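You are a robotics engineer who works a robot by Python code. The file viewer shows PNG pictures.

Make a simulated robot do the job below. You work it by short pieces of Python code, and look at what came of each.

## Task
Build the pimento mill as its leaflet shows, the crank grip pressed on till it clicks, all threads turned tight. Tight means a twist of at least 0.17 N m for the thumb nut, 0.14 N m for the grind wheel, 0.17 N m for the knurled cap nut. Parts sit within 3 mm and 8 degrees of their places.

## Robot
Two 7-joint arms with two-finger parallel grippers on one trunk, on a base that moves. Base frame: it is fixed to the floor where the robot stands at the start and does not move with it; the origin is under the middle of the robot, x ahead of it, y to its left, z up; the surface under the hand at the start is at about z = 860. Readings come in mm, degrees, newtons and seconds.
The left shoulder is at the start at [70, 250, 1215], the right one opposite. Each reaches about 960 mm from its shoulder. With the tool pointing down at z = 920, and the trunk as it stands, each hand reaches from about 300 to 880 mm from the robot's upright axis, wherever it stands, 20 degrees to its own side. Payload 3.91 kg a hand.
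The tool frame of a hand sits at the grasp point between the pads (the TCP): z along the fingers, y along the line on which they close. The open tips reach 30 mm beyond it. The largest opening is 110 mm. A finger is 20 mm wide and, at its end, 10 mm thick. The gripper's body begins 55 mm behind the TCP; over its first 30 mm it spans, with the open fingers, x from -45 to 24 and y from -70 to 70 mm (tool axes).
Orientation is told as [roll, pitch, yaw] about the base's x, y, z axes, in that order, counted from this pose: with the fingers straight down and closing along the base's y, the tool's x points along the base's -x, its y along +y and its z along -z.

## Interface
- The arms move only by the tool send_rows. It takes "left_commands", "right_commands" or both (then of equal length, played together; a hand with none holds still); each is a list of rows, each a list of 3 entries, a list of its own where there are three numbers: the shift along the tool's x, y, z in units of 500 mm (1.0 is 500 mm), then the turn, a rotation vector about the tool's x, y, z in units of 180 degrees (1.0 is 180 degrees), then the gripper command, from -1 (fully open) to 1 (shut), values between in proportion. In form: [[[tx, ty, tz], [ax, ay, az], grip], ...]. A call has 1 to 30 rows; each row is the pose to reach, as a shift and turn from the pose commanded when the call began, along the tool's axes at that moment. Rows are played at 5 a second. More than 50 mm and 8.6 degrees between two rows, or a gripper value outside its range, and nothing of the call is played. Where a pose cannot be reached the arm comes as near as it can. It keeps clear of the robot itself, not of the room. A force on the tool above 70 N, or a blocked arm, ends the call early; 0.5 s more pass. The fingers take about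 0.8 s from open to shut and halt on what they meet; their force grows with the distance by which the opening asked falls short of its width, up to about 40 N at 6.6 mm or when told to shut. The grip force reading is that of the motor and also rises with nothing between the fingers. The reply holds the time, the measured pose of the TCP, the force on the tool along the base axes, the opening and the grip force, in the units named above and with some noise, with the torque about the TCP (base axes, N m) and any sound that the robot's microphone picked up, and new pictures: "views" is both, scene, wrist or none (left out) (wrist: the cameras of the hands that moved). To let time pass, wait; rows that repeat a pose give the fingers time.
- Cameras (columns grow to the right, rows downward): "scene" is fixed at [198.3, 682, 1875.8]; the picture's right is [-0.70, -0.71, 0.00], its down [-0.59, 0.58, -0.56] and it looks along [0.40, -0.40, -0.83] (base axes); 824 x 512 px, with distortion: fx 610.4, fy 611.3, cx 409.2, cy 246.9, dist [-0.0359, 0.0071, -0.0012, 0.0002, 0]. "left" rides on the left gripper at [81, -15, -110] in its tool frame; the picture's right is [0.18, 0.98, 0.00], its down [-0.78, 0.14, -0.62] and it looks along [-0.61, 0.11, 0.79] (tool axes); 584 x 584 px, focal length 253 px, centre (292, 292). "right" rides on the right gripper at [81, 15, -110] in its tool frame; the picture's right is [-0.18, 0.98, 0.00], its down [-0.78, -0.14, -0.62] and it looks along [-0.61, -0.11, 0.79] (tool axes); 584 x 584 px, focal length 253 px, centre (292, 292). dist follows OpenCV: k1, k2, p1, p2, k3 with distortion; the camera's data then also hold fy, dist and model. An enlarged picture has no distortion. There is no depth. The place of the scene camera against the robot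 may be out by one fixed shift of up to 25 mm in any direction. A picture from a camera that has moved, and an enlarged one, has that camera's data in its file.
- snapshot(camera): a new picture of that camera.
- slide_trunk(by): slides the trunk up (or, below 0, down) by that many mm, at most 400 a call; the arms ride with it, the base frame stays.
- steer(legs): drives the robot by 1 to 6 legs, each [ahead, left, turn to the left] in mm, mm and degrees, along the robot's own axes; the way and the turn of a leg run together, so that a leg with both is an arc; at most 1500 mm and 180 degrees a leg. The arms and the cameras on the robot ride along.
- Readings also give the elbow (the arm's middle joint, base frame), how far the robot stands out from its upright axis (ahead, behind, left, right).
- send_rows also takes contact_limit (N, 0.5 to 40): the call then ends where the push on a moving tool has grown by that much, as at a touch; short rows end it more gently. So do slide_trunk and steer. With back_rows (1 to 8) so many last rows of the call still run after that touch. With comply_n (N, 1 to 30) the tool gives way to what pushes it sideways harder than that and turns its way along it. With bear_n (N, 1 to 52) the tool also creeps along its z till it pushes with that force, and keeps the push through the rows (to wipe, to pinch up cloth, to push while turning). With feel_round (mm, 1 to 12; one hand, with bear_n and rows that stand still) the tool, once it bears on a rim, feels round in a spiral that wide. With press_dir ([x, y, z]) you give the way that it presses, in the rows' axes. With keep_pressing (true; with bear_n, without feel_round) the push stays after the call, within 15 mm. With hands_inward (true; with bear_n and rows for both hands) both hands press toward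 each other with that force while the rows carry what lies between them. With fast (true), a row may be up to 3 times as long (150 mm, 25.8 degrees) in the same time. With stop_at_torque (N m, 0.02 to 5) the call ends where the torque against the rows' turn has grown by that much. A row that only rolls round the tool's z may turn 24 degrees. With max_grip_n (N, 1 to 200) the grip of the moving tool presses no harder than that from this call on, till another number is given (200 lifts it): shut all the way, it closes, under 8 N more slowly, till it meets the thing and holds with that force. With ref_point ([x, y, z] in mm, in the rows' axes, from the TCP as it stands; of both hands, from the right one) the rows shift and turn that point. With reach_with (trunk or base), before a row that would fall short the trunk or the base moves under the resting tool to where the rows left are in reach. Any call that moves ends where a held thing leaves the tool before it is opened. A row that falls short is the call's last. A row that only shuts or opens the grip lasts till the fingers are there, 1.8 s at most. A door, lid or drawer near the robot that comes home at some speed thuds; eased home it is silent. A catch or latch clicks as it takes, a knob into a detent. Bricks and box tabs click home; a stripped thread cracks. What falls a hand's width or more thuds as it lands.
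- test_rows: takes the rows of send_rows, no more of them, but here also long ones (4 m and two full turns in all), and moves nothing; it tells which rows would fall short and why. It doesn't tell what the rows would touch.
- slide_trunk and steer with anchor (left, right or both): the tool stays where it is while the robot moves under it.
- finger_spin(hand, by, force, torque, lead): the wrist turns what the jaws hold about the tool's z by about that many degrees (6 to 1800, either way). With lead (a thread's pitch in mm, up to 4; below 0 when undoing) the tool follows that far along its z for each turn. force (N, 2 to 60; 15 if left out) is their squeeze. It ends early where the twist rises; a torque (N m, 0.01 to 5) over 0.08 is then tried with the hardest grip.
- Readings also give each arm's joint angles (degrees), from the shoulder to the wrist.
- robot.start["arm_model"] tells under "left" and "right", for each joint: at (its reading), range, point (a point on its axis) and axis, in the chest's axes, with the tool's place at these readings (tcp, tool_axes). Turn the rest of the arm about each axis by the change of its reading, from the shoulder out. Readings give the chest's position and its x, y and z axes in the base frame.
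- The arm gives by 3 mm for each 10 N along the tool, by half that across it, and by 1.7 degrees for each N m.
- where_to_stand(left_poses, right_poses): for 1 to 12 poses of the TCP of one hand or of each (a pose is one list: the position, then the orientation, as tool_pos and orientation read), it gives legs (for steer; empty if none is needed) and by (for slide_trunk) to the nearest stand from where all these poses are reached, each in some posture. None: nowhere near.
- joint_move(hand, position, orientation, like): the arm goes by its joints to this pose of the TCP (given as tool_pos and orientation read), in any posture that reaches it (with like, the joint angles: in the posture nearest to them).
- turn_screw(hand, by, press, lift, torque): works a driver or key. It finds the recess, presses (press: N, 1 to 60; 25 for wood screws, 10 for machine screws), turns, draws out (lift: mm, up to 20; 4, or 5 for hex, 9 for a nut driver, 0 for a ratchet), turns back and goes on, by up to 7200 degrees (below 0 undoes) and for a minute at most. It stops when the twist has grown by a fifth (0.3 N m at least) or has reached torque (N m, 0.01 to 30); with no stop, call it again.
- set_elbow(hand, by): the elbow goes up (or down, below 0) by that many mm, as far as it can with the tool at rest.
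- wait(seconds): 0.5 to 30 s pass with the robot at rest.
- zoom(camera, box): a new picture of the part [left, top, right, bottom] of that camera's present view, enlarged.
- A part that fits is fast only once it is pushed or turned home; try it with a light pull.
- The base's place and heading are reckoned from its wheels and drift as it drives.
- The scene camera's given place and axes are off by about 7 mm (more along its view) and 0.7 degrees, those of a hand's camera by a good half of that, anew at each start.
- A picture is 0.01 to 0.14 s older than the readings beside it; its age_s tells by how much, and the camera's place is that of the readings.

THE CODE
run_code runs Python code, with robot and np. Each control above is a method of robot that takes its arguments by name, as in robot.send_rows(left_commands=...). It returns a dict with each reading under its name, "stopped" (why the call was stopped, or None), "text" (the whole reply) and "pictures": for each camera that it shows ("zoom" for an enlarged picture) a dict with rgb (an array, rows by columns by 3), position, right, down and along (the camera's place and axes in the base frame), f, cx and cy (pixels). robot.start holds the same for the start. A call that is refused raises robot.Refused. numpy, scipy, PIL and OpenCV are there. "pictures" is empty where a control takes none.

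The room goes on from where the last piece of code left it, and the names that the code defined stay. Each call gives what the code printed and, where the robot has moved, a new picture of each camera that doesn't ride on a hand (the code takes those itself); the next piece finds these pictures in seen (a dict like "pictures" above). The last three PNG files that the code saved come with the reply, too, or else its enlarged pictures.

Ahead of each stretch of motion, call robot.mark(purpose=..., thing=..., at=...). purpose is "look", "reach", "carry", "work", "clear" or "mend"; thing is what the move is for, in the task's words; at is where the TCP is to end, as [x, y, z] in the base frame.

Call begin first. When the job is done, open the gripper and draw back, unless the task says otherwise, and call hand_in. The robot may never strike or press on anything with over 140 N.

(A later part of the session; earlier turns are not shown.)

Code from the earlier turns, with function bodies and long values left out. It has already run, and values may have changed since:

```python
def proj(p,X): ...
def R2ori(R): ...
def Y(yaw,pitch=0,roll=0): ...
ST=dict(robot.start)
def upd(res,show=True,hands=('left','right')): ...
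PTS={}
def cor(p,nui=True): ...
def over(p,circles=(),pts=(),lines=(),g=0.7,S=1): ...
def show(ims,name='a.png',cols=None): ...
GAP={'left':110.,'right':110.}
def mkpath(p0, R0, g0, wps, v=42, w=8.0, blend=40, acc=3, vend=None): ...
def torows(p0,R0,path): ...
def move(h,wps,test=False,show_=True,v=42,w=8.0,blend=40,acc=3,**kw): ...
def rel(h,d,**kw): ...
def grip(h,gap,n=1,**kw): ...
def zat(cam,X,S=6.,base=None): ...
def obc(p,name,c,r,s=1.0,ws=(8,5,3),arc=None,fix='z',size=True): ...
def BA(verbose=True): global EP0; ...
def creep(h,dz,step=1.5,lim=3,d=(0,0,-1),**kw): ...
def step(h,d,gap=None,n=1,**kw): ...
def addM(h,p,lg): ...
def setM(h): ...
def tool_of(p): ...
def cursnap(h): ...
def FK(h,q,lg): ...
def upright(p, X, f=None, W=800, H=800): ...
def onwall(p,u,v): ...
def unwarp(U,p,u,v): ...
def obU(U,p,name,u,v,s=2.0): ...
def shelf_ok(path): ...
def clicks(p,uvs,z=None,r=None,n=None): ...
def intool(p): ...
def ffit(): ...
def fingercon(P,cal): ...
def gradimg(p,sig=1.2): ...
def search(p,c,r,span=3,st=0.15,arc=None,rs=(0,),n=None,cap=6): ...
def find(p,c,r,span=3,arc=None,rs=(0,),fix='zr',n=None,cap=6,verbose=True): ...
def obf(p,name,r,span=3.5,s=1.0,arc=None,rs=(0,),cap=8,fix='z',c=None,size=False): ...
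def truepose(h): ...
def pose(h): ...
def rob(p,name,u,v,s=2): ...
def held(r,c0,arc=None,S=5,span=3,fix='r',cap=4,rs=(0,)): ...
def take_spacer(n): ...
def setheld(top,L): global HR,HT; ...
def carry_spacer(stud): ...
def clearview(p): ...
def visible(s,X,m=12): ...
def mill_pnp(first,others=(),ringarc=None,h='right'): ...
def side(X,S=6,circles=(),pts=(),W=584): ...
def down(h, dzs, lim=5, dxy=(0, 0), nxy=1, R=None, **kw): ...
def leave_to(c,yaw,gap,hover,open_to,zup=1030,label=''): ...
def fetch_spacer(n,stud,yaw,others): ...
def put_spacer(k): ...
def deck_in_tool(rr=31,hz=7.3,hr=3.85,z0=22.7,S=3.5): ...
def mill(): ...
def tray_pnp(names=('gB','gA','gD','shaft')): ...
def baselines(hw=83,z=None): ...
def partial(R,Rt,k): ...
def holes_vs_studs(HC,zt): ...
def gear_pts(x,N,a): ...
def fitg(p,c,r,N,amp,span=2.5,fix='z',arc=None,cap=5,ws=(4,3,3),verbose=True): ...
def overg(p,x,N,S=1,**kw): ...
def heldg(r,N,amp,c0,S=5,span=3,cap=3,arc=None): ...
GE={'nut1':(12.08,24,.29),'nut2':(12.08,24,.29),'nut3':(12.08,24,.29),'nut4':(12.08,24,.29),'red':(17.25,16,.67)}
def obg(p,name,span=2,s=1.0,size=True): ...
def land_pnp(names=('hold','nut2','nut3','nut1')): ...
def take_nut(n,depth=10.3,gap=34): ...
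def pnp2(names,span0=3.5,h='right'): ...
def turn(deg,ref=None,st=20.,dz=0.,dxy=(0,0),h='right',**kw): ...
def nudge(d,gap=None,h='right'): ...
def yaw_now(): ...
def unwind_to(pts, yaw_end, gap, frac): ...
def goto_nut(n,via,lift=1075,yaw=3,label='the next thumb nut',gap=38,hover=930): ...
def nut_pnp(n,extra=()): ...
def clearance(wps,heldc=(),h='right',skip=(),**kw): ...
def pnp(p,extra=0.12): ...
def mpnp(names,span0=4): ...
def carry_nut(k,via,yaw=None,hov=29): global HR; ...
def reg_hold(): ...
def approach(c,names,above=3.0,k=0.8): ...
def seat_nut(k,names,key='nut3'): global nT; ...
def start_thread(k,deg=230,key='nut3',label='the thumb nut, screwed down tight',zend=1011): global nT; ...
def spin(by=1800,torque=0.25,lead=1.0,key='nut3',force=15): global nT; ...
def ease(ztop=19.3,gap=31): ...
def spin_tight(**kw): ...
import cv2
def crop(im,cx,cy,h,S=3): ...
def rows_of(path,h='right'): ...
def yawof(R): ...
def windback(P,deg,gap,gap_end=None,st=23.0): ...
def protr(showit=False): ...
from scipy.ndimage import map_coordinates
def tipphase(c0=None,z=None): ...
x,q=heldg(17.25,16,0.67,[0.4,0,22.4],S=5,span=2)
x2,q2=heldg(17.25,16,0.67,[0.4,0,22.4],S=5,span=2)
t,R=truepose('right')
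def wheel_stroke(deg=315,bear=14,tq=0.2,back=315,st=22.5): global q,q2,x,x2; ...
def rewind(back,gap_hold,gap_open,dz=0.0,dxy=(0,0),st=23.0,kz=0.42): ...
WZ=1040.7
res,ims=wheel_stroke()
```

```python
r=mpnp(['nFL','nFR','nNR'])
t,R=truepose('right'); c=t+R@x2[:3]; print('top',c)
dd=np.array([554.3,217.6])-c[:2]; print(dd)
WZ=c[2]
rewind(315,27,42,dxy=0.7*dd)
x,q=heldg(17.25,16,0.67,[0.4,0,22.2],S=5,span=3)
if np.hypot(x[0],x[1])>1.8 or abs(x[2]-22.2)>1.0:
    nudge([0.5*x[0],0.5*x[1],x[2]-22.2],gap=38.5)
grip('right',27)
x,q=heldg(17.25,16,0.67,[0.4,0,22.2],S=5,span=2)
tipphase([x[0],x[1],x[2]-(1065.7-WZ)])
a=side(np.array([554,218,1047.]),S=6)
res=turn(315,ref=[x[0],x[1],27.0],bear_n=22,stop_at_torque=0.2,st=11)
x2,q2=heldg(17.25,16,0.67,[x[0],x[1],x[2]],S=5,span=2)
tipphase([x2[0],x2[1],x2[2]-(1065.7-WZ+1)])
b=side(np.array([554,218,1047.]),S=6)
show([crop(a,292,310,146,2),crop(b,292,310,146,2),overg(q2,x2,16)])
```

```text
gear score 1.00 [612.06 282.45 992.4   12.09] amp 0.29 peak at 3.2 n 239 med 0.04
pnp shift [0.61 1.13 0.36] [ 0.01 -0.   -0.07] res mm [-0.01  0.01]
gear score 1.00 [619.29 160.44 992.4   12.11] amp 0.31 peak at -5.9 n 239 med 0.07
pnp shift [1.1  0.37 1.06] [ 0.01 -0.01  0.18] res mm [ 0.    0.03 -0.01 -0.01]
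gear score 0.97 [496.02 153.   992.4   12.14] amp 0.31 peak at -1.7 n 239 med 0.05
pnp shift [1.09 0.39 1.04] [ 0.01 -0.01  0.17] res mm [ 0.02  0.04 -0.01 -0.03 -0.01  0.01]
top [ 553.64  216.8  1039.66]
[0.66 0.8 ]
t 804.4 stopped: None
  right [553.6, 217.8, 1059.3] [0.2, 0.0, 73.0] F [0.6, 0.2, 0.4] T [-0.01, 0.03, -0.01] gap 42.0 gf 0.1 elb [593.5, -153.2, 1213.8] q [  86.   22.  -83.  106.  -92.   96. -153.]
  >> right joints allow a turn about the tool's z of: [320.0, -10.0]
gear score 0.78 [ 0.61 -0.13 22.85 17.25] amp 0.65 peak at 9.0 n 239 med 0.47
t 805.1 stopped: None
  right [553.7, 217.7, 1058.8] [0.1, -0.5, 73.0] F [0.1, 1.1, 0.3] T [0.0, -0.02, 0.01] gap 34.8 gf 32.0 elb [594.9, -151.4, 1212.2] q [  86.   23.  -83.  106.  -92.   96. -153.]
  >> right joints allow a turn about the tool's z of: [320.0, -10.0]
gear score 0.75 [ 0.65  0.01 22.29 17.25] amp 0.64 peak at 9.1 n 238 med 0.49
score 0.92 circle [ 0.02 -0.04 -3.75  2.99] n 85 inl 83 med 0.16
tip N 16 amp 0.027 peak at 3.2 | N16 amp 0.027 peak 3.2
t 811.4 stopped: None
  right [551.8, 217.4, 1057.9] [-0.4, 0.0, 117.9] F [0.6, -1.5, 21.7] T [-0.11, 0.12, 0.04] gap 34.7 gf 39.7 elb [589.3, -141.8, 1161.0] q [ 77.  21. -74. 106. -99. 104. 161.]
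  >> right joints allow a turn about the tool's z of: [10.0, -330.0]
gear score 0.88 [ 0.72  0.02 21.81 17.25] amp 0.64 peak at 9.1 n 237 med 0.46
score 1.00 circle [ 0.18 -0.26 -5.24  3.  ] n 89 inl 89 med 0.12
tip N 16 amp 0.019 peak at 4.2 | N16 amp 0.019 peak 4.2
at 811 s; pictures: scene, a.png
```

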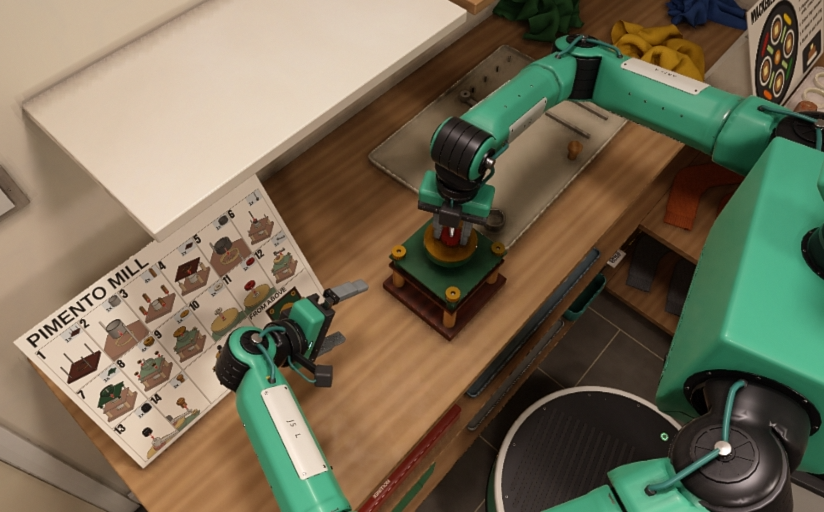

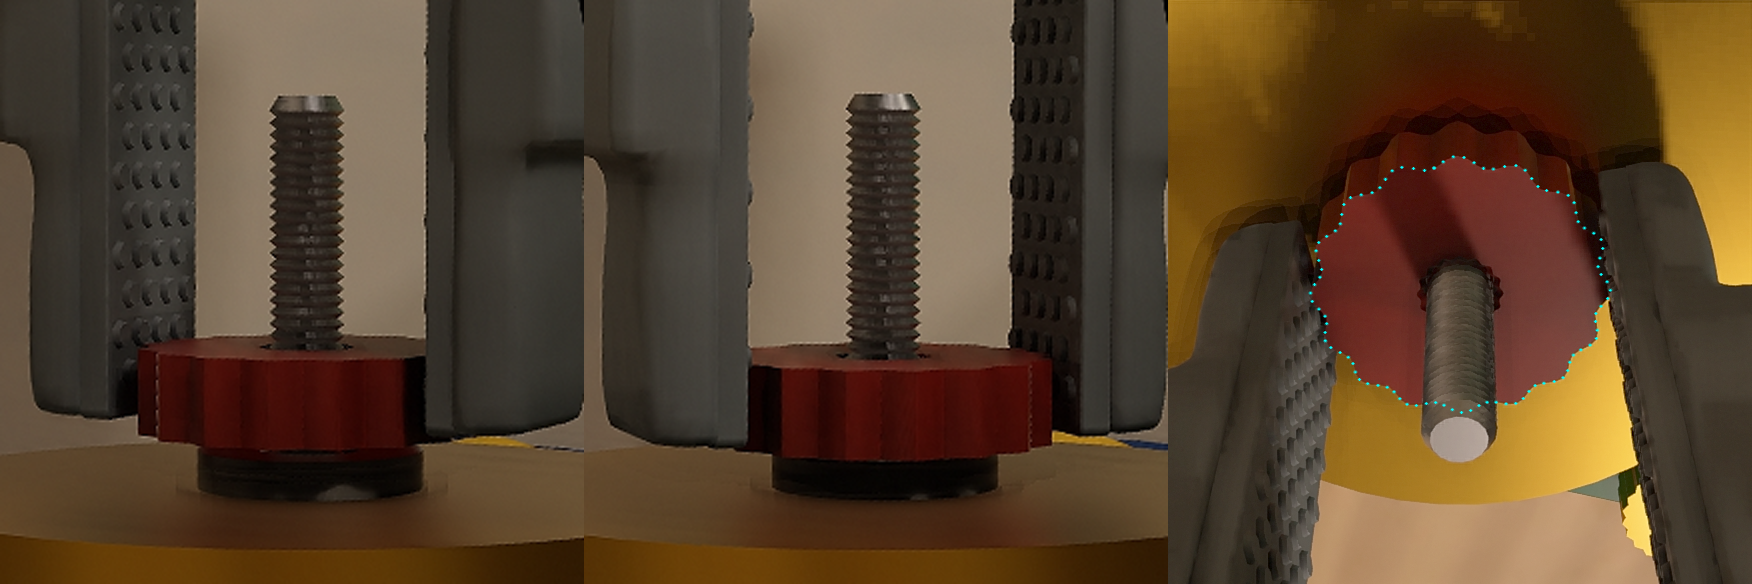

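```python
WZ=1038.6
rewind(315,27,42,dxy=(0.8,0.2),kz=0.42)
x,q=heldg(17.25,16,0.67,[0.4,0,22.2],S=5,span=3)
if np.hypot(x[0],x[1])>1.8 or abs(x[2]-22.2)>1.0:
    nudge([0.5*x[0],0.5*x[1],x[2]-22.2],gap=38.5)
grip('right',27)
x,q=heldg(17.25,16,0.67,[0.4,0,22.2],S=5,span=2)
tipphase([x[0],x[1],x[2]-(1065.7-WZ)])
a=side(np.array([554,218,1047.]),S=6)
res=turn(236,ref=[x[0],x[1],27.0],bear_n=28,stop_at_torque=0.2,st=8)
x2,q2=heldg(17.25,16,0.67,[x[0],x[1],x[2]],S=5,span=2)
tipphase([x2[0],x2[1],x2[2]-(1065.7-WZ+0.5)])
b=side(np.array([554,218,1047.]),S=6)
show([crop(a,292,310,146,2),crop(b,292,310,146,2),overg(q2,x2,16)])
```

```text
t 815.4 stopped: None
  right [554.2, 217.8, 1056.7] [0.2, 0.3, 73.1] F [-0.2, -0.4, 0.3] T [0.01, 0.04, 0.0] gap 41.7 gf 0.0 elb [596.3, -149.6, 1208.6] q [  86.   22.  -83.  106.  -92.   96. -153.]
  >> right joints allow a turn about the tool's z of: [320.0, -10.0]
gear score 0.81 [ 1.28 -0.01 21.3  17.25] amp 0.65 peak at 8.7 n 238 med 0.46
t 815.9 stopped: None
  right [553.8, 217.7, 1056.4] [0.1, 0.3, 73.1] F [1.6, 0.2, 1.4] T [0.01, -0.05, 0.0] gap 34.2 gf 29.9 elb [596.3, -149.6, 1208.6] q [  86.   22.  -83.  106.  -92.   96. -153.]
  >> right joints allow a turn about the tool's z of: [320.0, -10.0]
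gear score 0.79 [ 1.47  0.07 20.92 17.25] amp 0.67 peak at 9.0 n 236 med 0.45
score 0.92 circle [ 1.28 -0.04 -6.18  2.99] n 88 inl 86 med 0.22
tip N 16 amp 0.024 peak at 4.7 | N16 amp 0.024 peak 4.7
t 825.5 stopped: stopped in row 29 (right hand): the torque grew by the amount asked; the commanded pose is now the measured one
  right [553.0, 217.4, 1052.7] [-0.1, 0.4, -147.3] F [2.1, 0.7, 1.2] T [0.04, -0.05, -0.01] gap 33.9 gf 39.5 elb [593.4, -149.3, 1173.9] q [ 81.  22. -78. 107. -96. 101.  67.]
  >> right joints allow a turn about the tool's z of: [100.0, -240.0]
  >> stopped in row 29 (right hand): the torque grew by the amount asked; the commanded pose is now the measured one
gear score 0.60 [ 2.72  0.26 22.16 17.25] amp 0.63 peak at 9.3 n 204 med 1.33
score 0.81 circle [ 4.97  0.48 -5.44  3.01] n 89 inl 52 med 0.91
tip N 15 amp 0.053 peak at -0.8 | N16 amp 0.014 peak -10.8
at 826 s; pictures: scene, a.png
```

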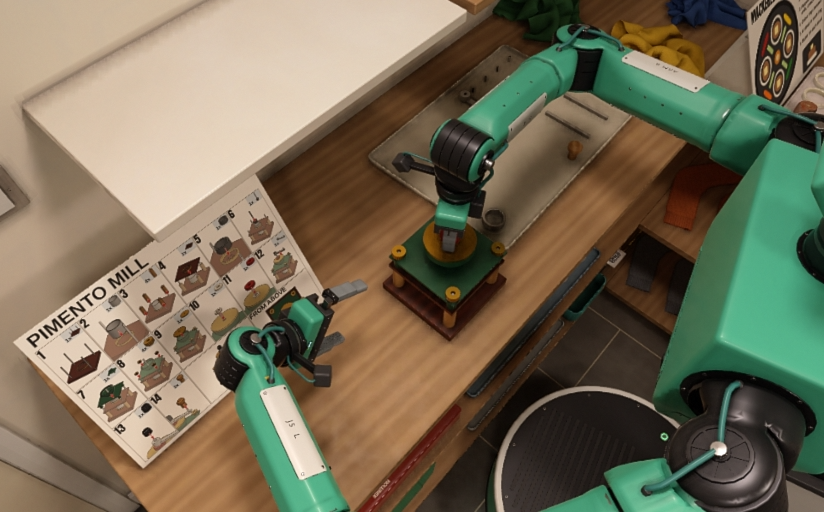

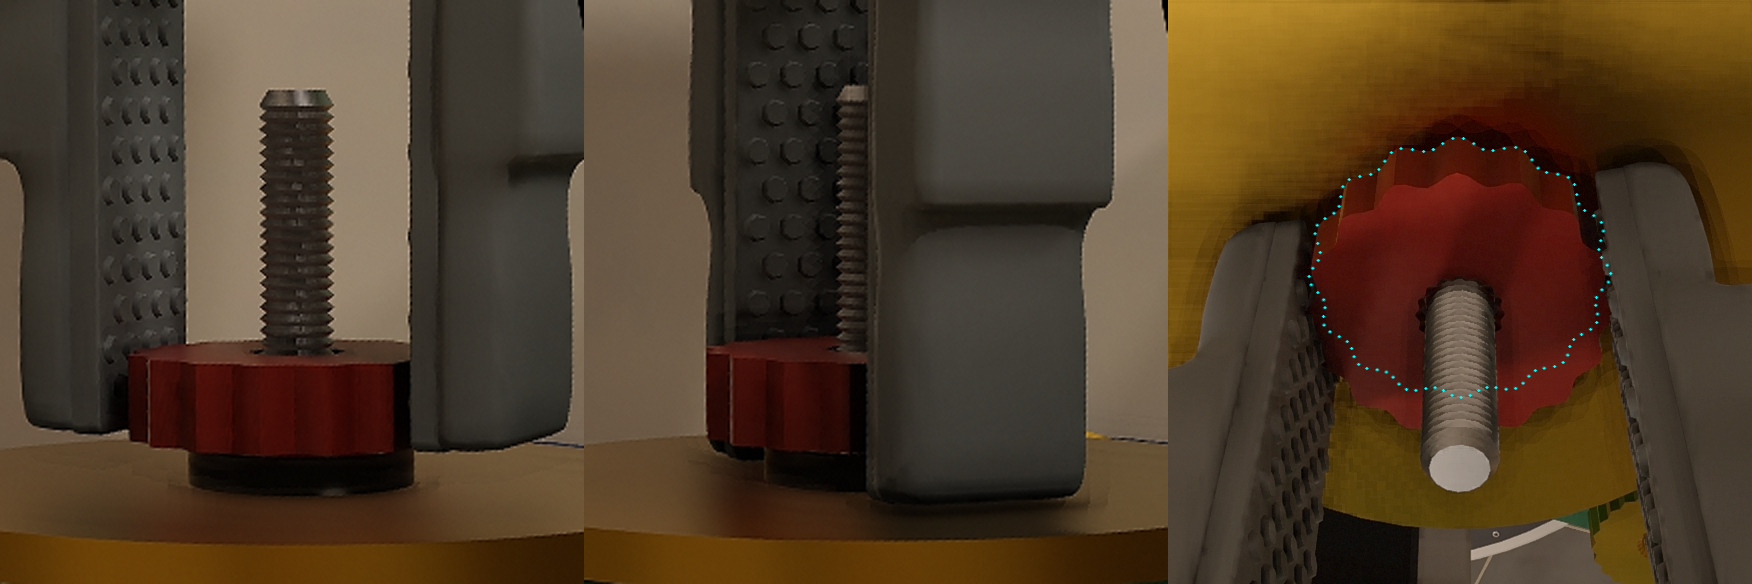

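```python
x2,q2=heldg(17.25,16,0.67,[1.4,0,17.5],S=5,span=1.5)
xx,qq=tipphase([1.2,0,-10.2])
r=mpnp(['nFL','nFR'])
t,R=truepose('right'); print(t,R2ori(R),'top',t+R@x2[:3],'tip',t+R@xx[:3])
s=robot.snapshot(camera='right'); print([k for k in s.keys()][:40])
T=[robot.snapshot(camera='right').get('right_ft_torque') for i in range(8)]
print(T)
b=side(np.array([554,218,1035.]),S=6)
bb=crop(b,292,292,146,4); bb=(255*(bb/255.)**0.6).astype(np.uint8)
show([cv2.resize(overg(q2,x2,16),(584,584)),over(qq,[xx]),cv2.resize(bb,(584,584))])
```

```text
gear score 0.83 [ 1.55  0.07 15.92 17.25] amp 0.66 peak at 9.1 n 238 med 0.49
score 1.00 circle [  0.43  -0.21 -10.2    3.02] n 89 inl 89 med 0.12
tip N 16 amp 0.021 peak at -8.9 | N16 amp 0.021 peak -8.9
gear score 0.97 [611.45 282.02 992.4   12.14] amp 0.30 peak at 3.4 n 239 med 0.47
pnp shift [1.4  1.8  0.08] [ 0.01 -0.01 -0.1 ] res mm [-0.   -0.01]
gear score 0.98 [619.49 160.31 992.4   12.09] amp 0.30 peak at -5.8 n 239 med 0.04
pnp shift [1.55 1.74 0.59] [ 0.   -0.01  0.07] res mm [-0.01 -0.    0.01  0.  ]
[ 554.06  216.86 1054.8 ] [  -0.18    0.45 -147.07] top [ 555.48  217.75 1038.89] tip [ 554.25  217.2  1065.  ]
['stopped', 'text', 'taken', 'pictures']
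[None, None, None, None, None, None, None, None]
at 826 s; pictures: a.png
```

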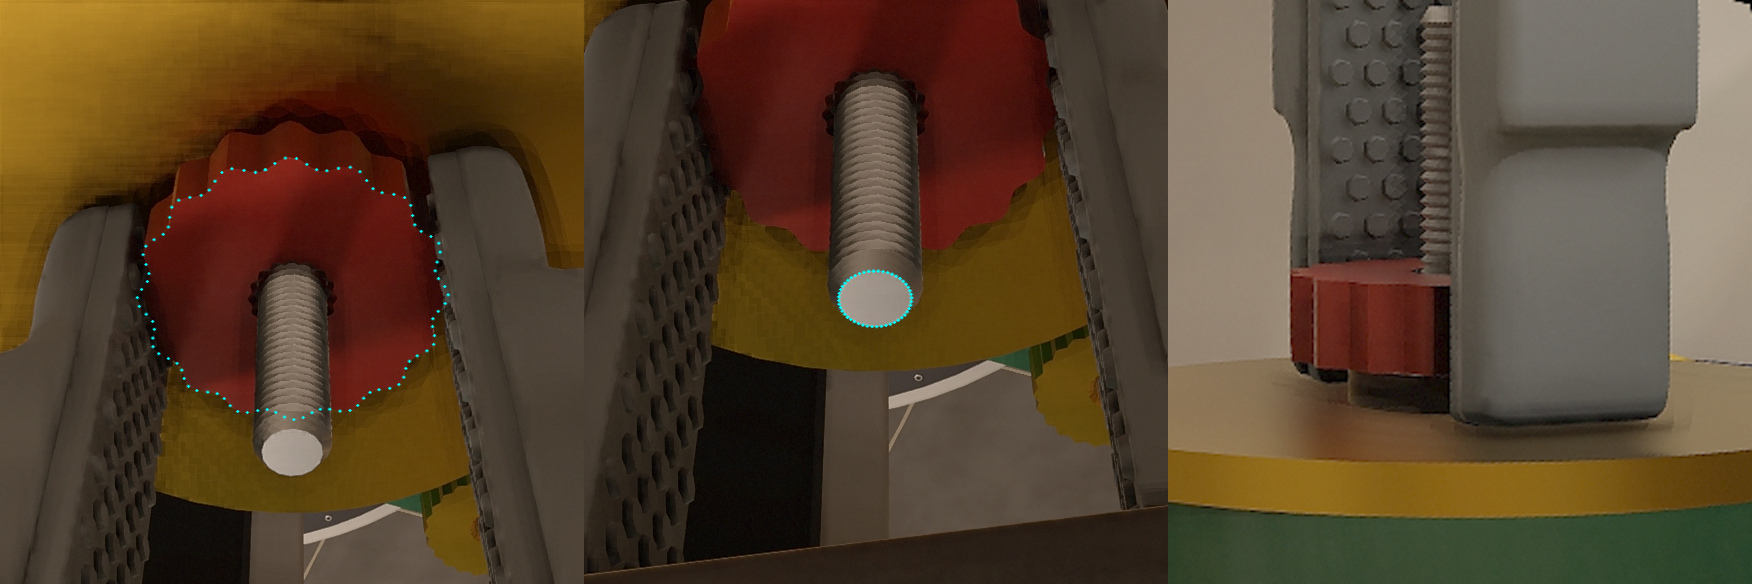

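```python
from scipy.ndimage import gaussian_filter
def lidgrain(showit=False):
    t,R=truepose('right'); c=np.array([554.4,217.8,1024.8])
    d=R[:,0].copy(); d[2]=0; d/=np.linalg.norm(d)
    pc=c+33*d
    z=cor(zat('right',pc,S=6)); g=z['rgb'].astype(float).sum(2)
    n=192; u=(np.arange(n)-n/2)*0.1
    X=np.stack([pc[0]+u[None,:]+0*u[:,None],pc[1]+u[:,None]+0*u[None,:],np.full((n,n),c[2])],-1).reshape(-1,3)
    uv=proj(z,X); P=map_coordinates(g,[uv[:,1],uv[:,0]],order=1,mode='nearest').reshape(n,n)
    H=P-gaussian_filter(P,6); H=np.clip(H,-3*np.median(abs(H)),3*np.median(abs(H)))
    w=np.outer(np.hanning(n),np.hanning(n)); F=np.abs(np.fft.fftshift(np.fft.fft2(H*w,(512,512))))**2
    a=np.radians(np.arange(180)); rr=np.arange(15,150)
    e=np.array([map_coordinates(F,[256+rr*np.sin(b),256+rr*np.cos(b)],order=1).mean() for b in a]); e/=np.median(e)
    o=np.argsort(-e)[:5]; print('grain normal',o,np.round(e[o],1))
    return z,cv2.resize(np.repeat(np.clip(128+H*12,0,255).astype(np.uint8)[::-1,:,None],3,2),(584,584))
z,im=lidgrain(); show([z,im])
```

```text
grain normal [112   9 111   8  10] [4.5 4.5 4.4 4.4 4.4]
at 826 s; pictures: a.png
```

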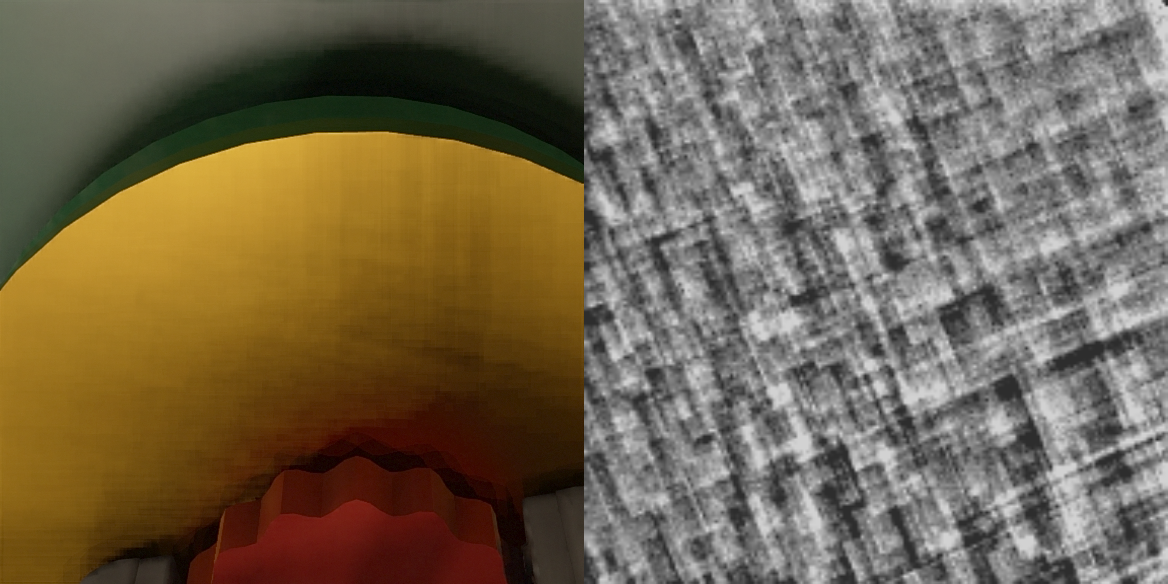

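```python
def rimphase(N=48):
    t,R=truepose('right'); c=np.array([554.4,217.8,1024.8])
    d=R[:,0].copy(); a0=np.arctan2(d[1],d[0])
    z=cor(zat('right',c+44*np.array([np.cos(a0),np.sin(a0),0]),S=6)); rgb=z['rgb'].astype(float); g=rgb[...,0]-0.5*rgb[...,1]
    th=a0+np.radians(np.linspace(-30,30,241)); rr=np.linspace(43,49,301); out=[]
    for a in th:
        uv=proj(z,np.c_[c[0]+rr*np.cos(a),c[1]+rr*np.sin(a),np.full(len(rr),c[2])])
        v=map_coordinates(g,[uv[:,1],uv[:,0]],order=1,mode='nearest'); dd=np.clip(-np.gradient(gaussian_filter(v,2)),0,None)**3
        out.append((dd*rr).sum()/dd.sum())
    out=np.array(out); best=None
    for n in (32,36,40,48,56,64):
        A=np.c_[np.vander(th-a0,5),np.cos(n*th),np.sin(n*th)]; co=np.linalg.lstsq(A,out,rcond=None)[0]
        am=np.hypot(co[-2],co[-1])
        if best is None or am>best[1]: best=(n,am,np.degrees(np.arctan2(co[-1],co[-2]))/n)
    print('rim N %d amp %.3f peak %.2f'%best); return best
rimphase()
def tz(n=2):
    v=[ST['right_ft_torque'][2]]
    for i in range(n):
        r_=robot.wait(seconds=0.5); v.append(r_['right_ft_torque'][2])
    print('Tz',v,'F',r_['right_mean force']); return v
p0,R0=pose('right')
path=[(p0,R0,40),(p0+[0.3,0.3,6.3],Y(yawof(R0),0,0),40),(p0+[0.3,0.3,6.3],Y(yawof(R0),0,0),39)]
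res=robot.send_rows(right_commands=rows_of(path)); GAP['right']=39; upd(res,hands=('right',))
x,q=heldg(17.25,16,0.67,[1.2,0,22.2],S=5,span=2.5)
if np.hypot(x[0],x[1])>1.8 or abs(x[2]-22.2)>1.0:
    nudge([0.5*x[0],0.5*x[1],x[2]-22.2])
grip('right',27)
x,q=heldg(17.25,16,0.67,[x[0],0,22.2],S=5,span=2)
tipphase([x[0],x[1],x[2]-27.3])
res=turn(33,ref=[x[0],x[1],27.0],bear_n=18,stop_at_torque=0.25,st=4)
tz(1)
x2,q2=heldg(17.25,16,0.67,[x[0],x[1],x[2]],S=5,span=2)
tipphase([x2[0],x2[1],x2[2]-27.3])
mpnp(['nFL','nFR']); rimphase()
b=side(np.array([554,218,1047.]),S=6)
show([crop(b,292,310,146,2),overg(q2,x2,16)])
```

```text
rim N 48 amp 0.038 peak -2.88
t 826.7 stopped: None
  right [552.4, 217.4, 1057.9] [0.3, -0.2, -147.2] F [0.0, 0.5, 0.2] T [-0.04, -0.01, 0.0] gap 39.9 gf 0.1 elb [594.5, -146.1, 1186.8] q [ 83.  22. -79. 106. -94. 100.  68.]
  >> right joints allow a turn about the tool's z of: [100.0, -240.0]
gear score 0.88 [ 1.61  0.93 22.32 17.25] amp 0.66 peak at 9.0 n 238 med 0.46
t 827.2 stopped: None
  right [553.4, 217.1, 1056.6] [0.2, -0.2, -147.2] F [-0.5, 0.9, -0.4] T [0.02, 0.02, -0.01] gap 39.9 gf 0.1 elb [594.5, -146.1, 1186.8] q [ 83.  22. -79. 106. -94. 100.  67.]
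  >> right joints allow a turn about the tool's z of: [100.0, -230.0]
t 828.1 stopped: None
  right [553.0, 217.2, 1056.6] [0.1, 0.1, -147.2] F [-0.4, -1.0, -0.9] T [0.02, -0.04, 0.03] gap 34.0 gf 39.5 elb [594.5, -146.1, 1186.8] q [ 83.  22. -79. 106. -94. 100.  68.]
  >> right joints allow a turn about the tool's z of: [100.0, -230.0]
gear score 0.85 [ 0.68  0.05 22.08 17.25] amp 0.65 peak at 9.0 n 238 med 0.49
score 1.00 circle [ 0.24  0.01 -5.22  2.99] n 89 inl 89 med 0.14
tip N 16 amp 0.021 peak at -8.6 | N16 amp 0.021 peak -8.6
t 830.7 stopped: None
  right [553.9, 217.8, 1058.0] [-0.1, 0.3, -179.8] F [-0.1, -0.2, 18.6] T [-0.11, 0.12, 0.07] gap 34.0 gf 39.4 elb [592.8, -144.6, 1185.1] q [ 82.  22. -78. 106. -95. 100. 100.]
  >> right joints allow a turn about the tool's z of: [70.0, -270.0]
Tz [0.07, 0.09] F [0.05, -1.53, 17.21]
gear score 0.84 [ 0.92  0.1  21.67 17.25] amp 0.65 peak at 9.0 n 238 med 0.49
score 1.00 circle [ 0.7   0.08 -5.63  2.99] n 89 inl 89 med 0.14
tip N 16 amp 0.023 peak at -8.6 | N16 amp 0.023 peak -8.6
gear score 0.96 [611.72 283.24 992.4   12.2 ] amp 0.31 peak at 3.3 n 239 med 0.03
pnp shift [1.03 0.57 0.05] [ 0.   -0.   -0.12] res mm [-0. -0.]
gear score 0.95 [619.12 159.45 992.4   12.2 ] amp 0.31 peak at -6.0 n 239 med 0.03
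pnp shift [ 1.43  0.97 -0.54] [ 0.   -0.01  0.23] res mm [ 0.01  0.   -0.01 -0.01]
rim N 48 amp 0.039 peak -2.06
at 831 s; pictures: scene, a.png
```

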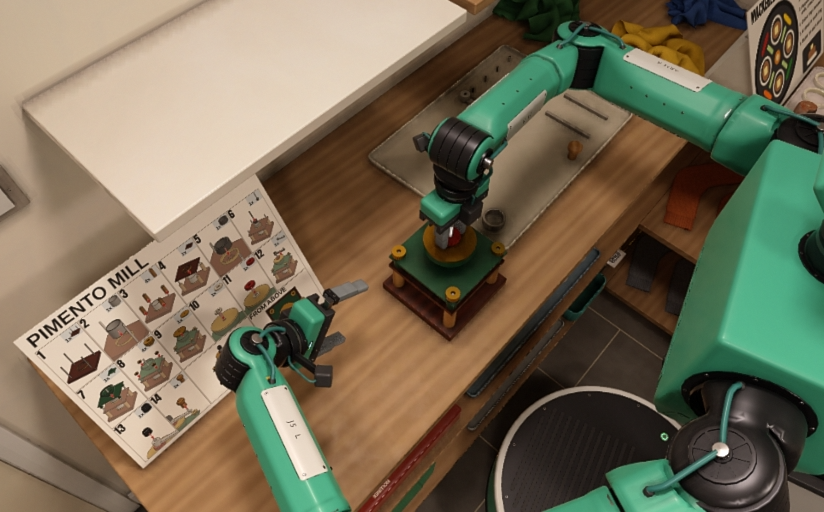

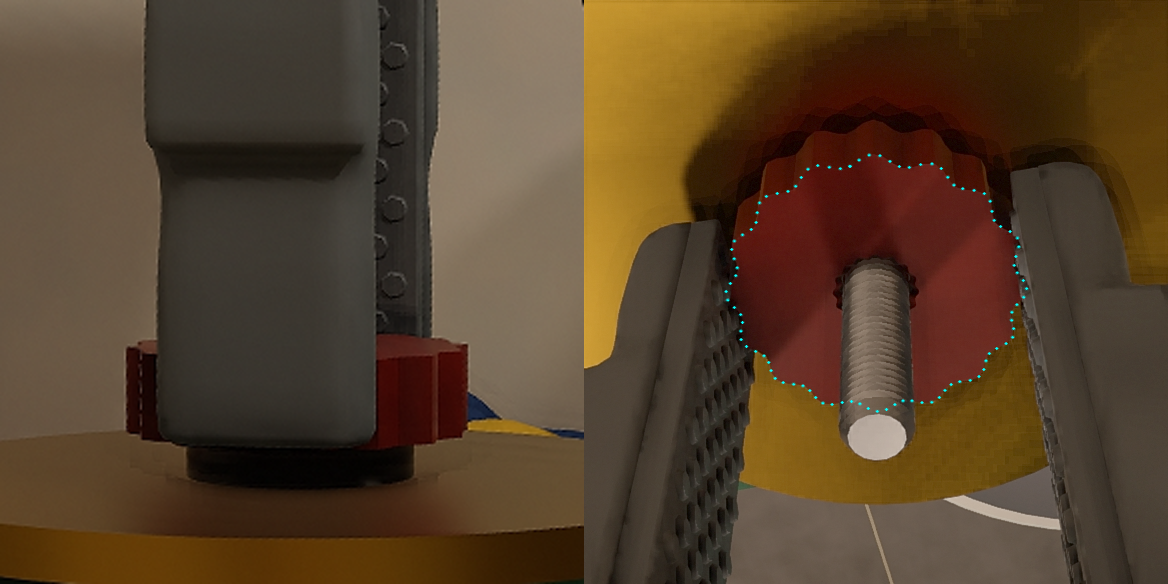

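```python
def sideR(az,al,camup=False):
    a=np.radians(az); b=np.radians(al)
    z=np.array([-np.cos(a)*np.cos(b),-np.sin(a)*np.cos(b),-np.sin(b)])
    up=np.array([0,0,1.0]); xx=up-(up@z)*z; xx/=np.linalg.norm(xx)
    if not camup: xx=-xx
    return np.c_[xx,np.cross(z,xx),z]
pl,Rl=pose('left'); print(pl,R2ori(Rl),ST['left_joint angles'])
C=np.array([554.4,217.7])
for az in (95,110,120):
    Rg=sideR(az,15); u=np.array([np.cos(np.radians(az)),np.sin(np.radians(az)),0])
    G=np.r_[C,1045.5]+20.4*u
    pre=G-70*Rg[:,2]
    wl=[(pre-40*Rg[:,2],sideR(az,18),70),(pre,Rg,56),(G,Rg,56)]
    print(az,G,R2ori(Rg))
    try:
        print(move('left',wl,test=True,blend=15)['text'])
    except Exception as e: print('ERR',e)
print(robot.start['arm_model']['left'])
```

```text
[584.47 443.93 994.61] [-59.88   0.11   0.3 ] [60.3, 45.3, -64.2, 81.8, -51.9, 77.4, -171.8]
95 [ 552.62  238.02 1045.5 ] [ -0. -75. -85.]
17 rows; left hand would fall short: row 4, 5, 6, 7, 8, 9, 10, 11, 12, 13, 14, 15, 16, 17 (row 4: joint 7 at its end (1 is at the shoulder); short by 11.0 mm and 8.0 degrees; another posture of the arm reaches the last pose; with reach_with the robot looks for a place from which the rows are in reach)
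left hand would fall short: row 4, 5, 6, 7, 8, 9, 10, 11, 12, 13, 14, 15, 16, 17 (row 4: joint 7 at its end (1 is at the shoulder); short by 11.0 mm and 8.0 degrees; another posture of the arm reaches the last pose; with reach_with the robot looks for a place from which the rows are in reach)
110 [ 547.42  236.87 1045.5 ] [ -0. -75. -70.]
16 rows; left hand would fall short: row 4, 5, 6, 7, 8, 9, 10, 11, 12, 13, 14, 15, 16 (row 4: joint 7 at its end (1 is at the shoulder); short by 10.0 mm and 5.0 degrees; another posture of the arm reaches the last pose; with reach_with the robot looks for a place from which the rows are in reach)
left hand would fall short: row 4, 5, 6, 7, 8, 9, 10, 11, 12, 13, 14, 15, 16 (row 4: joint 7 at its end (1 is at the shoulder); short by 10.0 mm and 5.0 degrees; another posture of the arm reaches the last pose; with reach_with the robot looks for a place from which the rows are in reach)
120 [ 544.2   235.37 1045.5 ] [  0. -75. -60.]
16 rows; left hand would fall short: row 5, 6, 7, 8, 9, 10, 11, 12, 13, 14, 15, 16 (row 5: joint 7 at its end (1 is at the shoulder); short by 13.0 mm and 8.0 degrees; another posture of the arm reaches the last pose; with reach_with the robot looks for a place from which the rows are in reach)
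left hand would fall short: row 5, 6, 7, 8, 9, 10, 11, 12, 13, 14, 15, 16 (row 5: joint 7 at its end (1 is at the shoulder); short by 13.0 mm and 8.0 degrees; another posture of the arm reaches the last pose; with reach_with the robot looks for a place from which the rows are in reach)
{'at': [92.57, 41.26, -66.01, 95.44, -85.41, 115.25, -124.39], 'range': [[-66.0, 170.0], [-23.0, 147.0], [-147.0, 147.0], [2.0, 144.0], [-164.0, 164.0], [-115.0, 115.0], [-172.0, 172.0]], 'point': [[65.2, 174.2, 0.6], [65.2, 249.8, 0.6], [155.3, 328.9, 5.0], [377.2, 499.8, 24.1], [453.4, 423.3, 76.5], [581.2, 235.5, 184.7], [581.6, 235.5, 129.7]], 'axis': [[0.0, -1.0, -0.0002], [-0.0488, -0.0002, 0.9988], [-0.7509, -0.6594, -0.0368], [0.3124, -0.3055, -0.8995], [-0.508, 0.7464, -0.43], [0.8251, 0.5649, 0.0056], [-0.0067, -0.0001, 1.0]], 'slides': [False, False, False, False, False, False, False], 'tcp': [582.5, 235.5, -5.3], 'tool_axes': [[-1.0, -0.0002, -0.0067], [-0.0002, 1.0, 0.0001], [0.0067, 0.0001, -1.0]]}
at 831 s; pictures: scene
```

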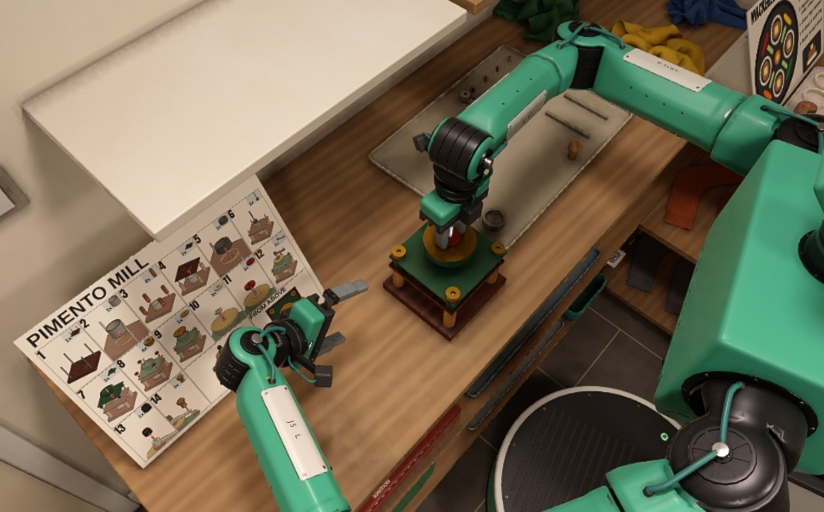

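```python
for az in (95,110,120):
    Rg=sideR(az,15,True); u=np.array([np.cos(np.radians(az)),np.sin(np.radians(az)),0])
    G=np.r_[C,1045.5]+20.4*u
    pre=G-70*Rg[:,2]
    wl=[(pre-40*Rg[:,2],sideR(az,18,True),70),(pre,Rg,56),(G,Rg,56)]
    print(az,G,R2ori(Rg),'cam',G+Rg@np.array([81,-15,-110.]))
    print(move('left',wl,test=True,blend=15)['text'])
    Rs=sideR(az-35,15,True); u2=np.array([np.cos(np.radians(az-35)),np.sin(np.radians(az-35)),0])
    print(move('left',wl+[(np.r_[C,1045.5]+20.4*u2,Rs,56)],test=True,blend=5)['text'])
z1=robot.zoom(camera='scene',box=[200,130,520,330])['pictures']['zoom']
show([z1])
```

```text
95 [ 552.62  238.02 1045.5 ] [ 0. 75. 95.] cam [ 560.13  324.29 1152.21]
17 rows; every row is in reach
every row is in reach
21 rows; every row is in reach
every row is in reach
110 [ 547.42  236.87 1045.5 ] [  0.  75. 110.] cam [ 532.35  322.14 1152.21]
18 rows; every row is in reach
every row is in reach
22 rows; every row is in reach
every row is in reach
120 [ 544.2   235.37 1045.5 ] [  0.  75. 120.] cam [ 514.55  316.73 1152.21]
19 rows; every row is in reach
every row is in reach
23 rows; every row is in reach
every row is in reach
at 831 s; pictures: scene, a.png
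```

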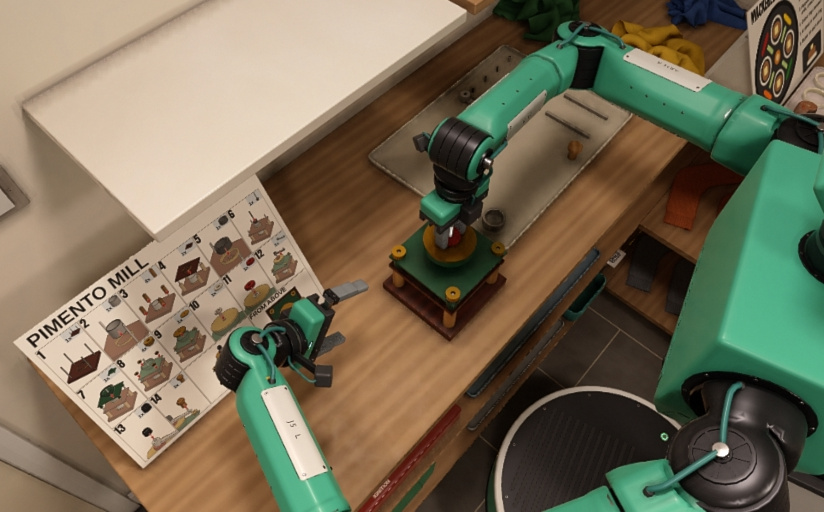

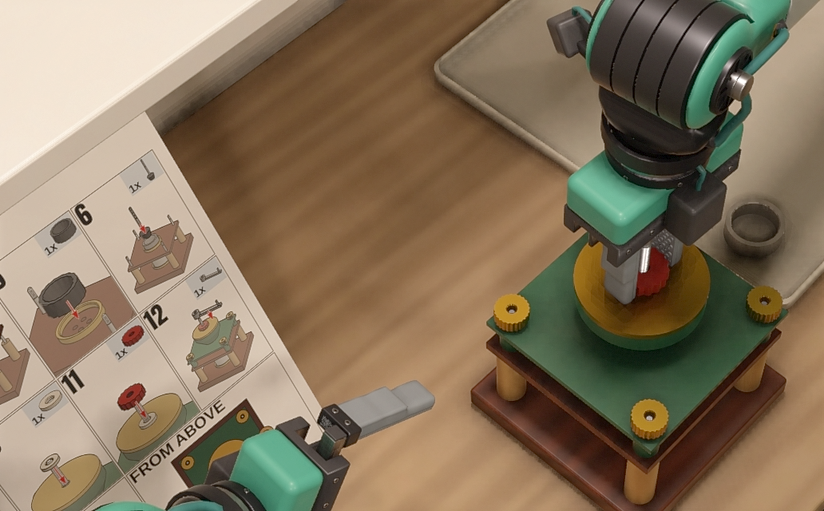

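```python
t,R=truepose('right'); cw=t+R@x2[:3]; print('wheel top',cw)
p0,R0=pose('right'); F=np.array(ST['right_ft_force']); y0=yawof(R0)
P0=p0+[0,0,0.33*17.5]; off=np.array([0,0,0.42*17.5])
Pt=np.array([554.4,217.7,1083.0])+off
path=[(P0,R0,27),(P0,R0,41)]
for i,f in enumerate((0.12,0.3,0.5,0.7,0.88,1.0)):
    path.append(((p0+off)*(1-f)+Pt*f,Y(y0-48*f,0,0),41 if f<0.8 else 26))
path.append(path[-1])
robot.mark(purpose='reach',thing='the top of the shaft, to hold it while the grind wheel is tightened',at=[554.4,217.7,1083.0])
res=robot.send_rows(right_commands=rows_of(path)); GAP['right']=26; upd(res,hands=('right',))
AZ=112
Rg=sideR(AZ,15,True); u=np.array([np.cos(np.radians(AZ)),np.sin(np.radians(AZ)),0])
G=np.r_[C,1045.5]+20.4*u
pre=G-50*Rg[:,2]
wl=[(pre-55*Rg[:,2],sideR(AZ,18,True),70),(pre,Rg,56)]
robot.mark(purpose='reach',thing='the red grind wheel, from the side',at=[float(v) for v in G])
res=move('left',wl,blend=20,v=30)
mpnp(['nFL','nFR','nNR'])
print(truepose('right')[0])
show([cursnap('left'),cursnap('right')])
```

```text
wheel top [ 555.25  218.36 1038.92]
Traceback (most recent call last):
  File "code157", line 10, in <module>
    res=robot.send_rows(right_commands=rows_of(path)); GAP['right']=26; upd(res,hands=('right',))
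Refused: row 5 steps farther than a row can; nothing moved
at 831 s; pictures: scene
```

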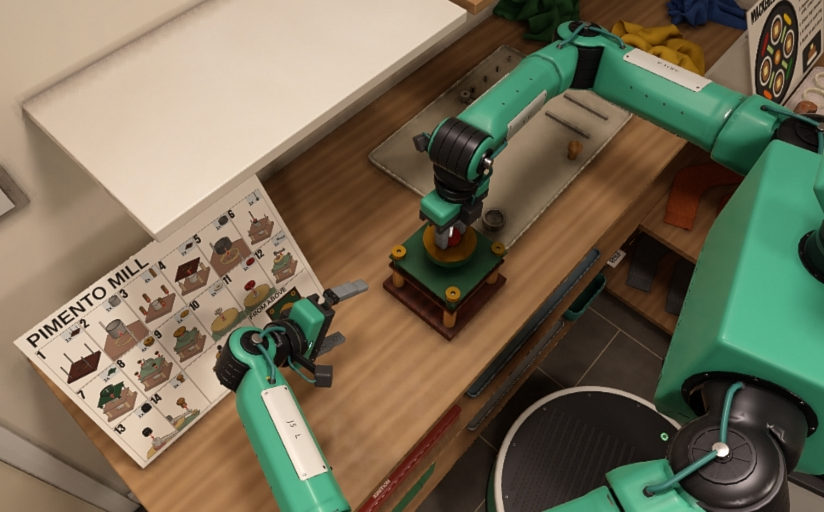

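```python
path=[(P0,R0,27),(P0,R0,41)]
for i,f in enumerate((0.1,0.25,0.42,0.59,0.76,0.9,1.0)):
    path.append(((p0+off)*(1-f)+Pt*f,Y(y0-48*f,0,0),41 if f<0.8 else 26))
robot.mark(purpose='reach',thing='the top of the shaft, to hold it while the grind wheel is tightened',at=[554.4,217.7,1083.0])
res=robot.send_rows(right_commands=rows_of(path)); GAP['right']=26; upd(res,hands=('right',))
AZ=112
Rg=sideR(AZ,15,True); u=np.array([np.cos(np.radians(AZ)),np.sin(np.radians(AZ)),0])
G=np.r_[C,1045.5]+20.4*u
pre=G-50*Rg[:,2]
wl=[(pre-55*Rg[:,2],sideR(AZ,18,True),70),(pre,Rg,56)]
robot.mark(purpose='reach',thing='the red grind wheel, from the side',at=[float(v) for v in G])
res=move('left',wl,blend=20,v=30)
mpnp(['nFL','nFR','nNR'])
print(truepose('right')[0])
show([cursnap('left'),cursnap('right')])
```

```text
t 833.6 stopped: None
  right [554.0, 217.7, 1079.7] [0.3, -0.1, 131.5] F [-1.2, 0.8, 0.2] T [0.04, 0.01, 0.0] gap 25.8 gf 0.0 elb [594.8, -147.6, 1210.5] q [ 86.  22. -80. 106. -91. 100. 149.]
  >> right joints allow a turn about the tool's z of: [20.0, -320.0]
t 837.6 stopped: None
  left [530.0, 280.1, 1057.7] [0.2, 75.0, 112.2] F [0.2, -0.1, -0.6] T [0.0, -0.01, -0.01] gap 56.4 gf 0.0 elb [192.4, 705.8, 1138.5] q [ 69.  52. -84. 117. -47.  23. -63.]
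  >> left joints allow a turn about the tool's z of: [130.0, -330.0]
gear score 1.00 [612.93 283.49 992.4   12.13] amp 0.30 peak at 3.2 n 239 med 0.02
pnp shift [-0.    0.33  0.08] [ 0.   -0.    0.01] res mm [-0.  0.]
gear score 1.00 [619.27 160.14 992.4   12.15] amp 0.30 peak at -5.9 n 239 med 0.02
pnp shift [0.59 0.01 0.41] [ 0.   -0.    0.27] res mm [ 0.    0.02 -0.01 -0.01]
gear score 0.97 [496.01 153.02 992.4   12.15] amp 0.30 peak at -1.7 n 239 med 0.03
pnp shift [0.59 0.02 0.38] [ 0.   -0.    0.26] res mm [ 0.01  0.03 -0.   -0.02 -0.01  0.  ]
[ 554.99  217.31 1081.7 ]
at 838 s; pictures: scene, a.png
```

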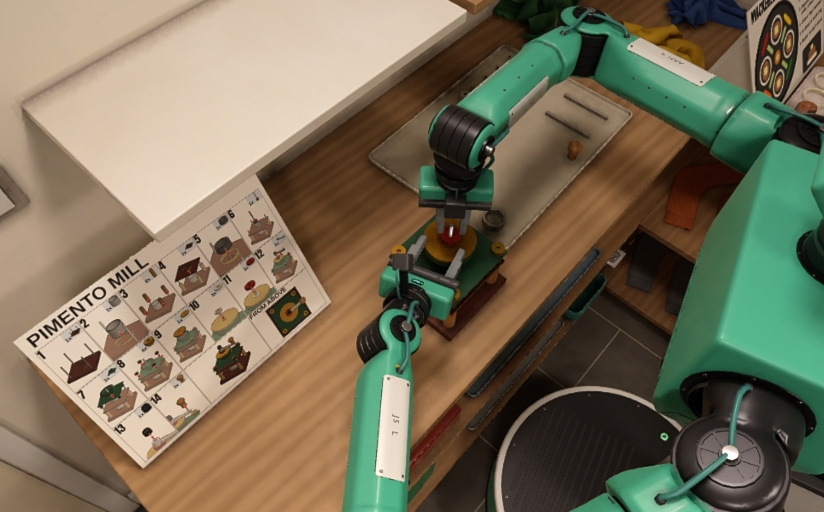

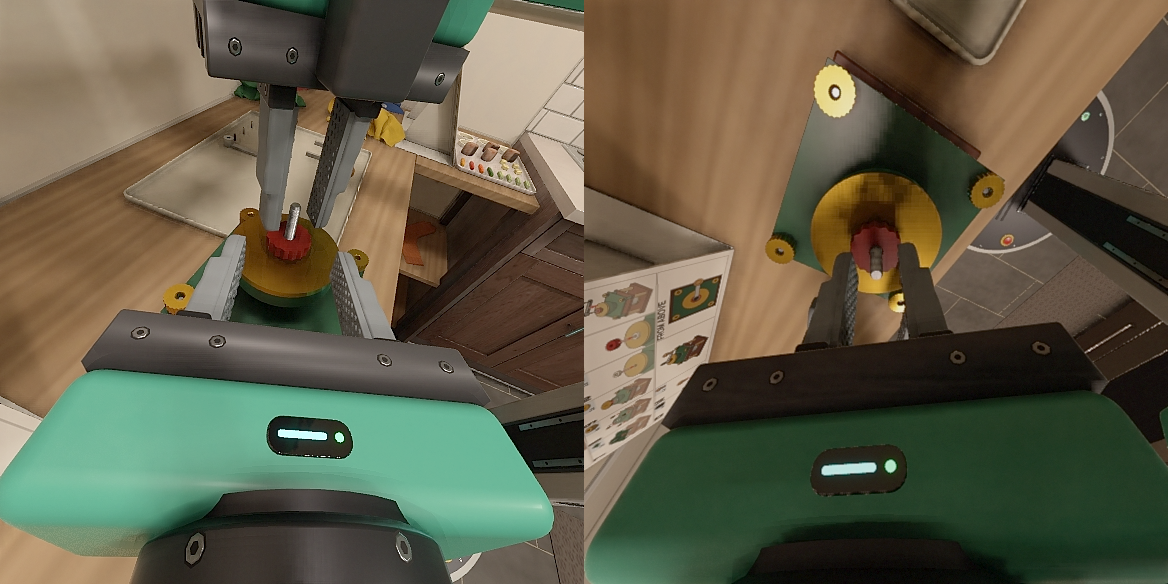

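```python
t,R=truepose('right')
x,q=heldg(17.25,16,0.67,R.T@(np.array([554.8,218,1038.6])-t),S=6,span=2)
cw=t+R@x[:3]; print('wheel',cw)
xx,qq=tipphase(R.T@(np.array([554.6,217.8,1065.7])-t)); print('tip',t+R@xx[:3])
PTS['redB']=cw.copy(); GE['redB']=GE['red']
r=pnp2(['redB','nFL','nFR','nNR'],h='left')
tl,Rl=truepose('left'); print(tl,R2ori(Rl),pose('left')[0],pre)
z1=robot.zoom(camera='scene',box=[190,275,330,385])['pictures']['zoom']
show(r+[cv2.resize(z1['rgb'][:,100:100+z1['rgb'].shape[0]],(584,584))],cols=3)
```

```text
gear score 0.72 [-0.55 -0.7  43.19 17.25] amp 0.65 peak at 5.9 n 199 med 0.48
wheel [ 554.9   218.11 1038.51]
score 1.00 circle [-0.99 -0.6  16.    3.  ] n 89 inl 89 med 0.13
tip N 16 amp 0.019 peak at 10.2 | N16 amp 0.019 peak 10.2
tip [ 554.68  218.42 1065.7 ]
gear score 0.43 [ 553.04  222.32 1038.51   16.87] amp 0.63 peak at -9.3 n 210 med 0.31
pnp shift [ 0.98 -1.39  2.28] [-0.03 -0.01  0.01] res mm [-0.   -0.04]
gear score 0.78 [613.17 283.03 992.4   12.1 ] amp 0.29 peak at 3.5 n 190 med 0.02
pnp shift [ 0.59 -0.42  2.98] [-0.03  0.03  0.05] res mm [-0.05 -0.21  0.05  0.17]
gear score 0.62 [620.01 159.78 992.4   12.15] amp 0.31 peak at -5.6 n 163 med 0.17
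pnp shift [ 0.63 -0.46  2.95] [-0.02  0.03  0.03] res mm [-0.05 -0.25  0.03  0.15  0.03  0.06]
gear score 0.78 [495.92 152.88 992.4   12.19] amp 0.31 peak at -2.0 n 204 med 0.44
pnp shift [ 0.65 -0.54  2.84] [-0.02  0.02  0.03] res mm [-0.01 -0.28  0.01  0.16  0.05  0.03 -0.05  0.03]
[ 529.9   280.36 1060.59] [ -0.05  74.98 112.08] [ 529.9   280.36 1060.59] [ 528.67  281.39 1058.44]
at 838 s; pictures: a.png
```

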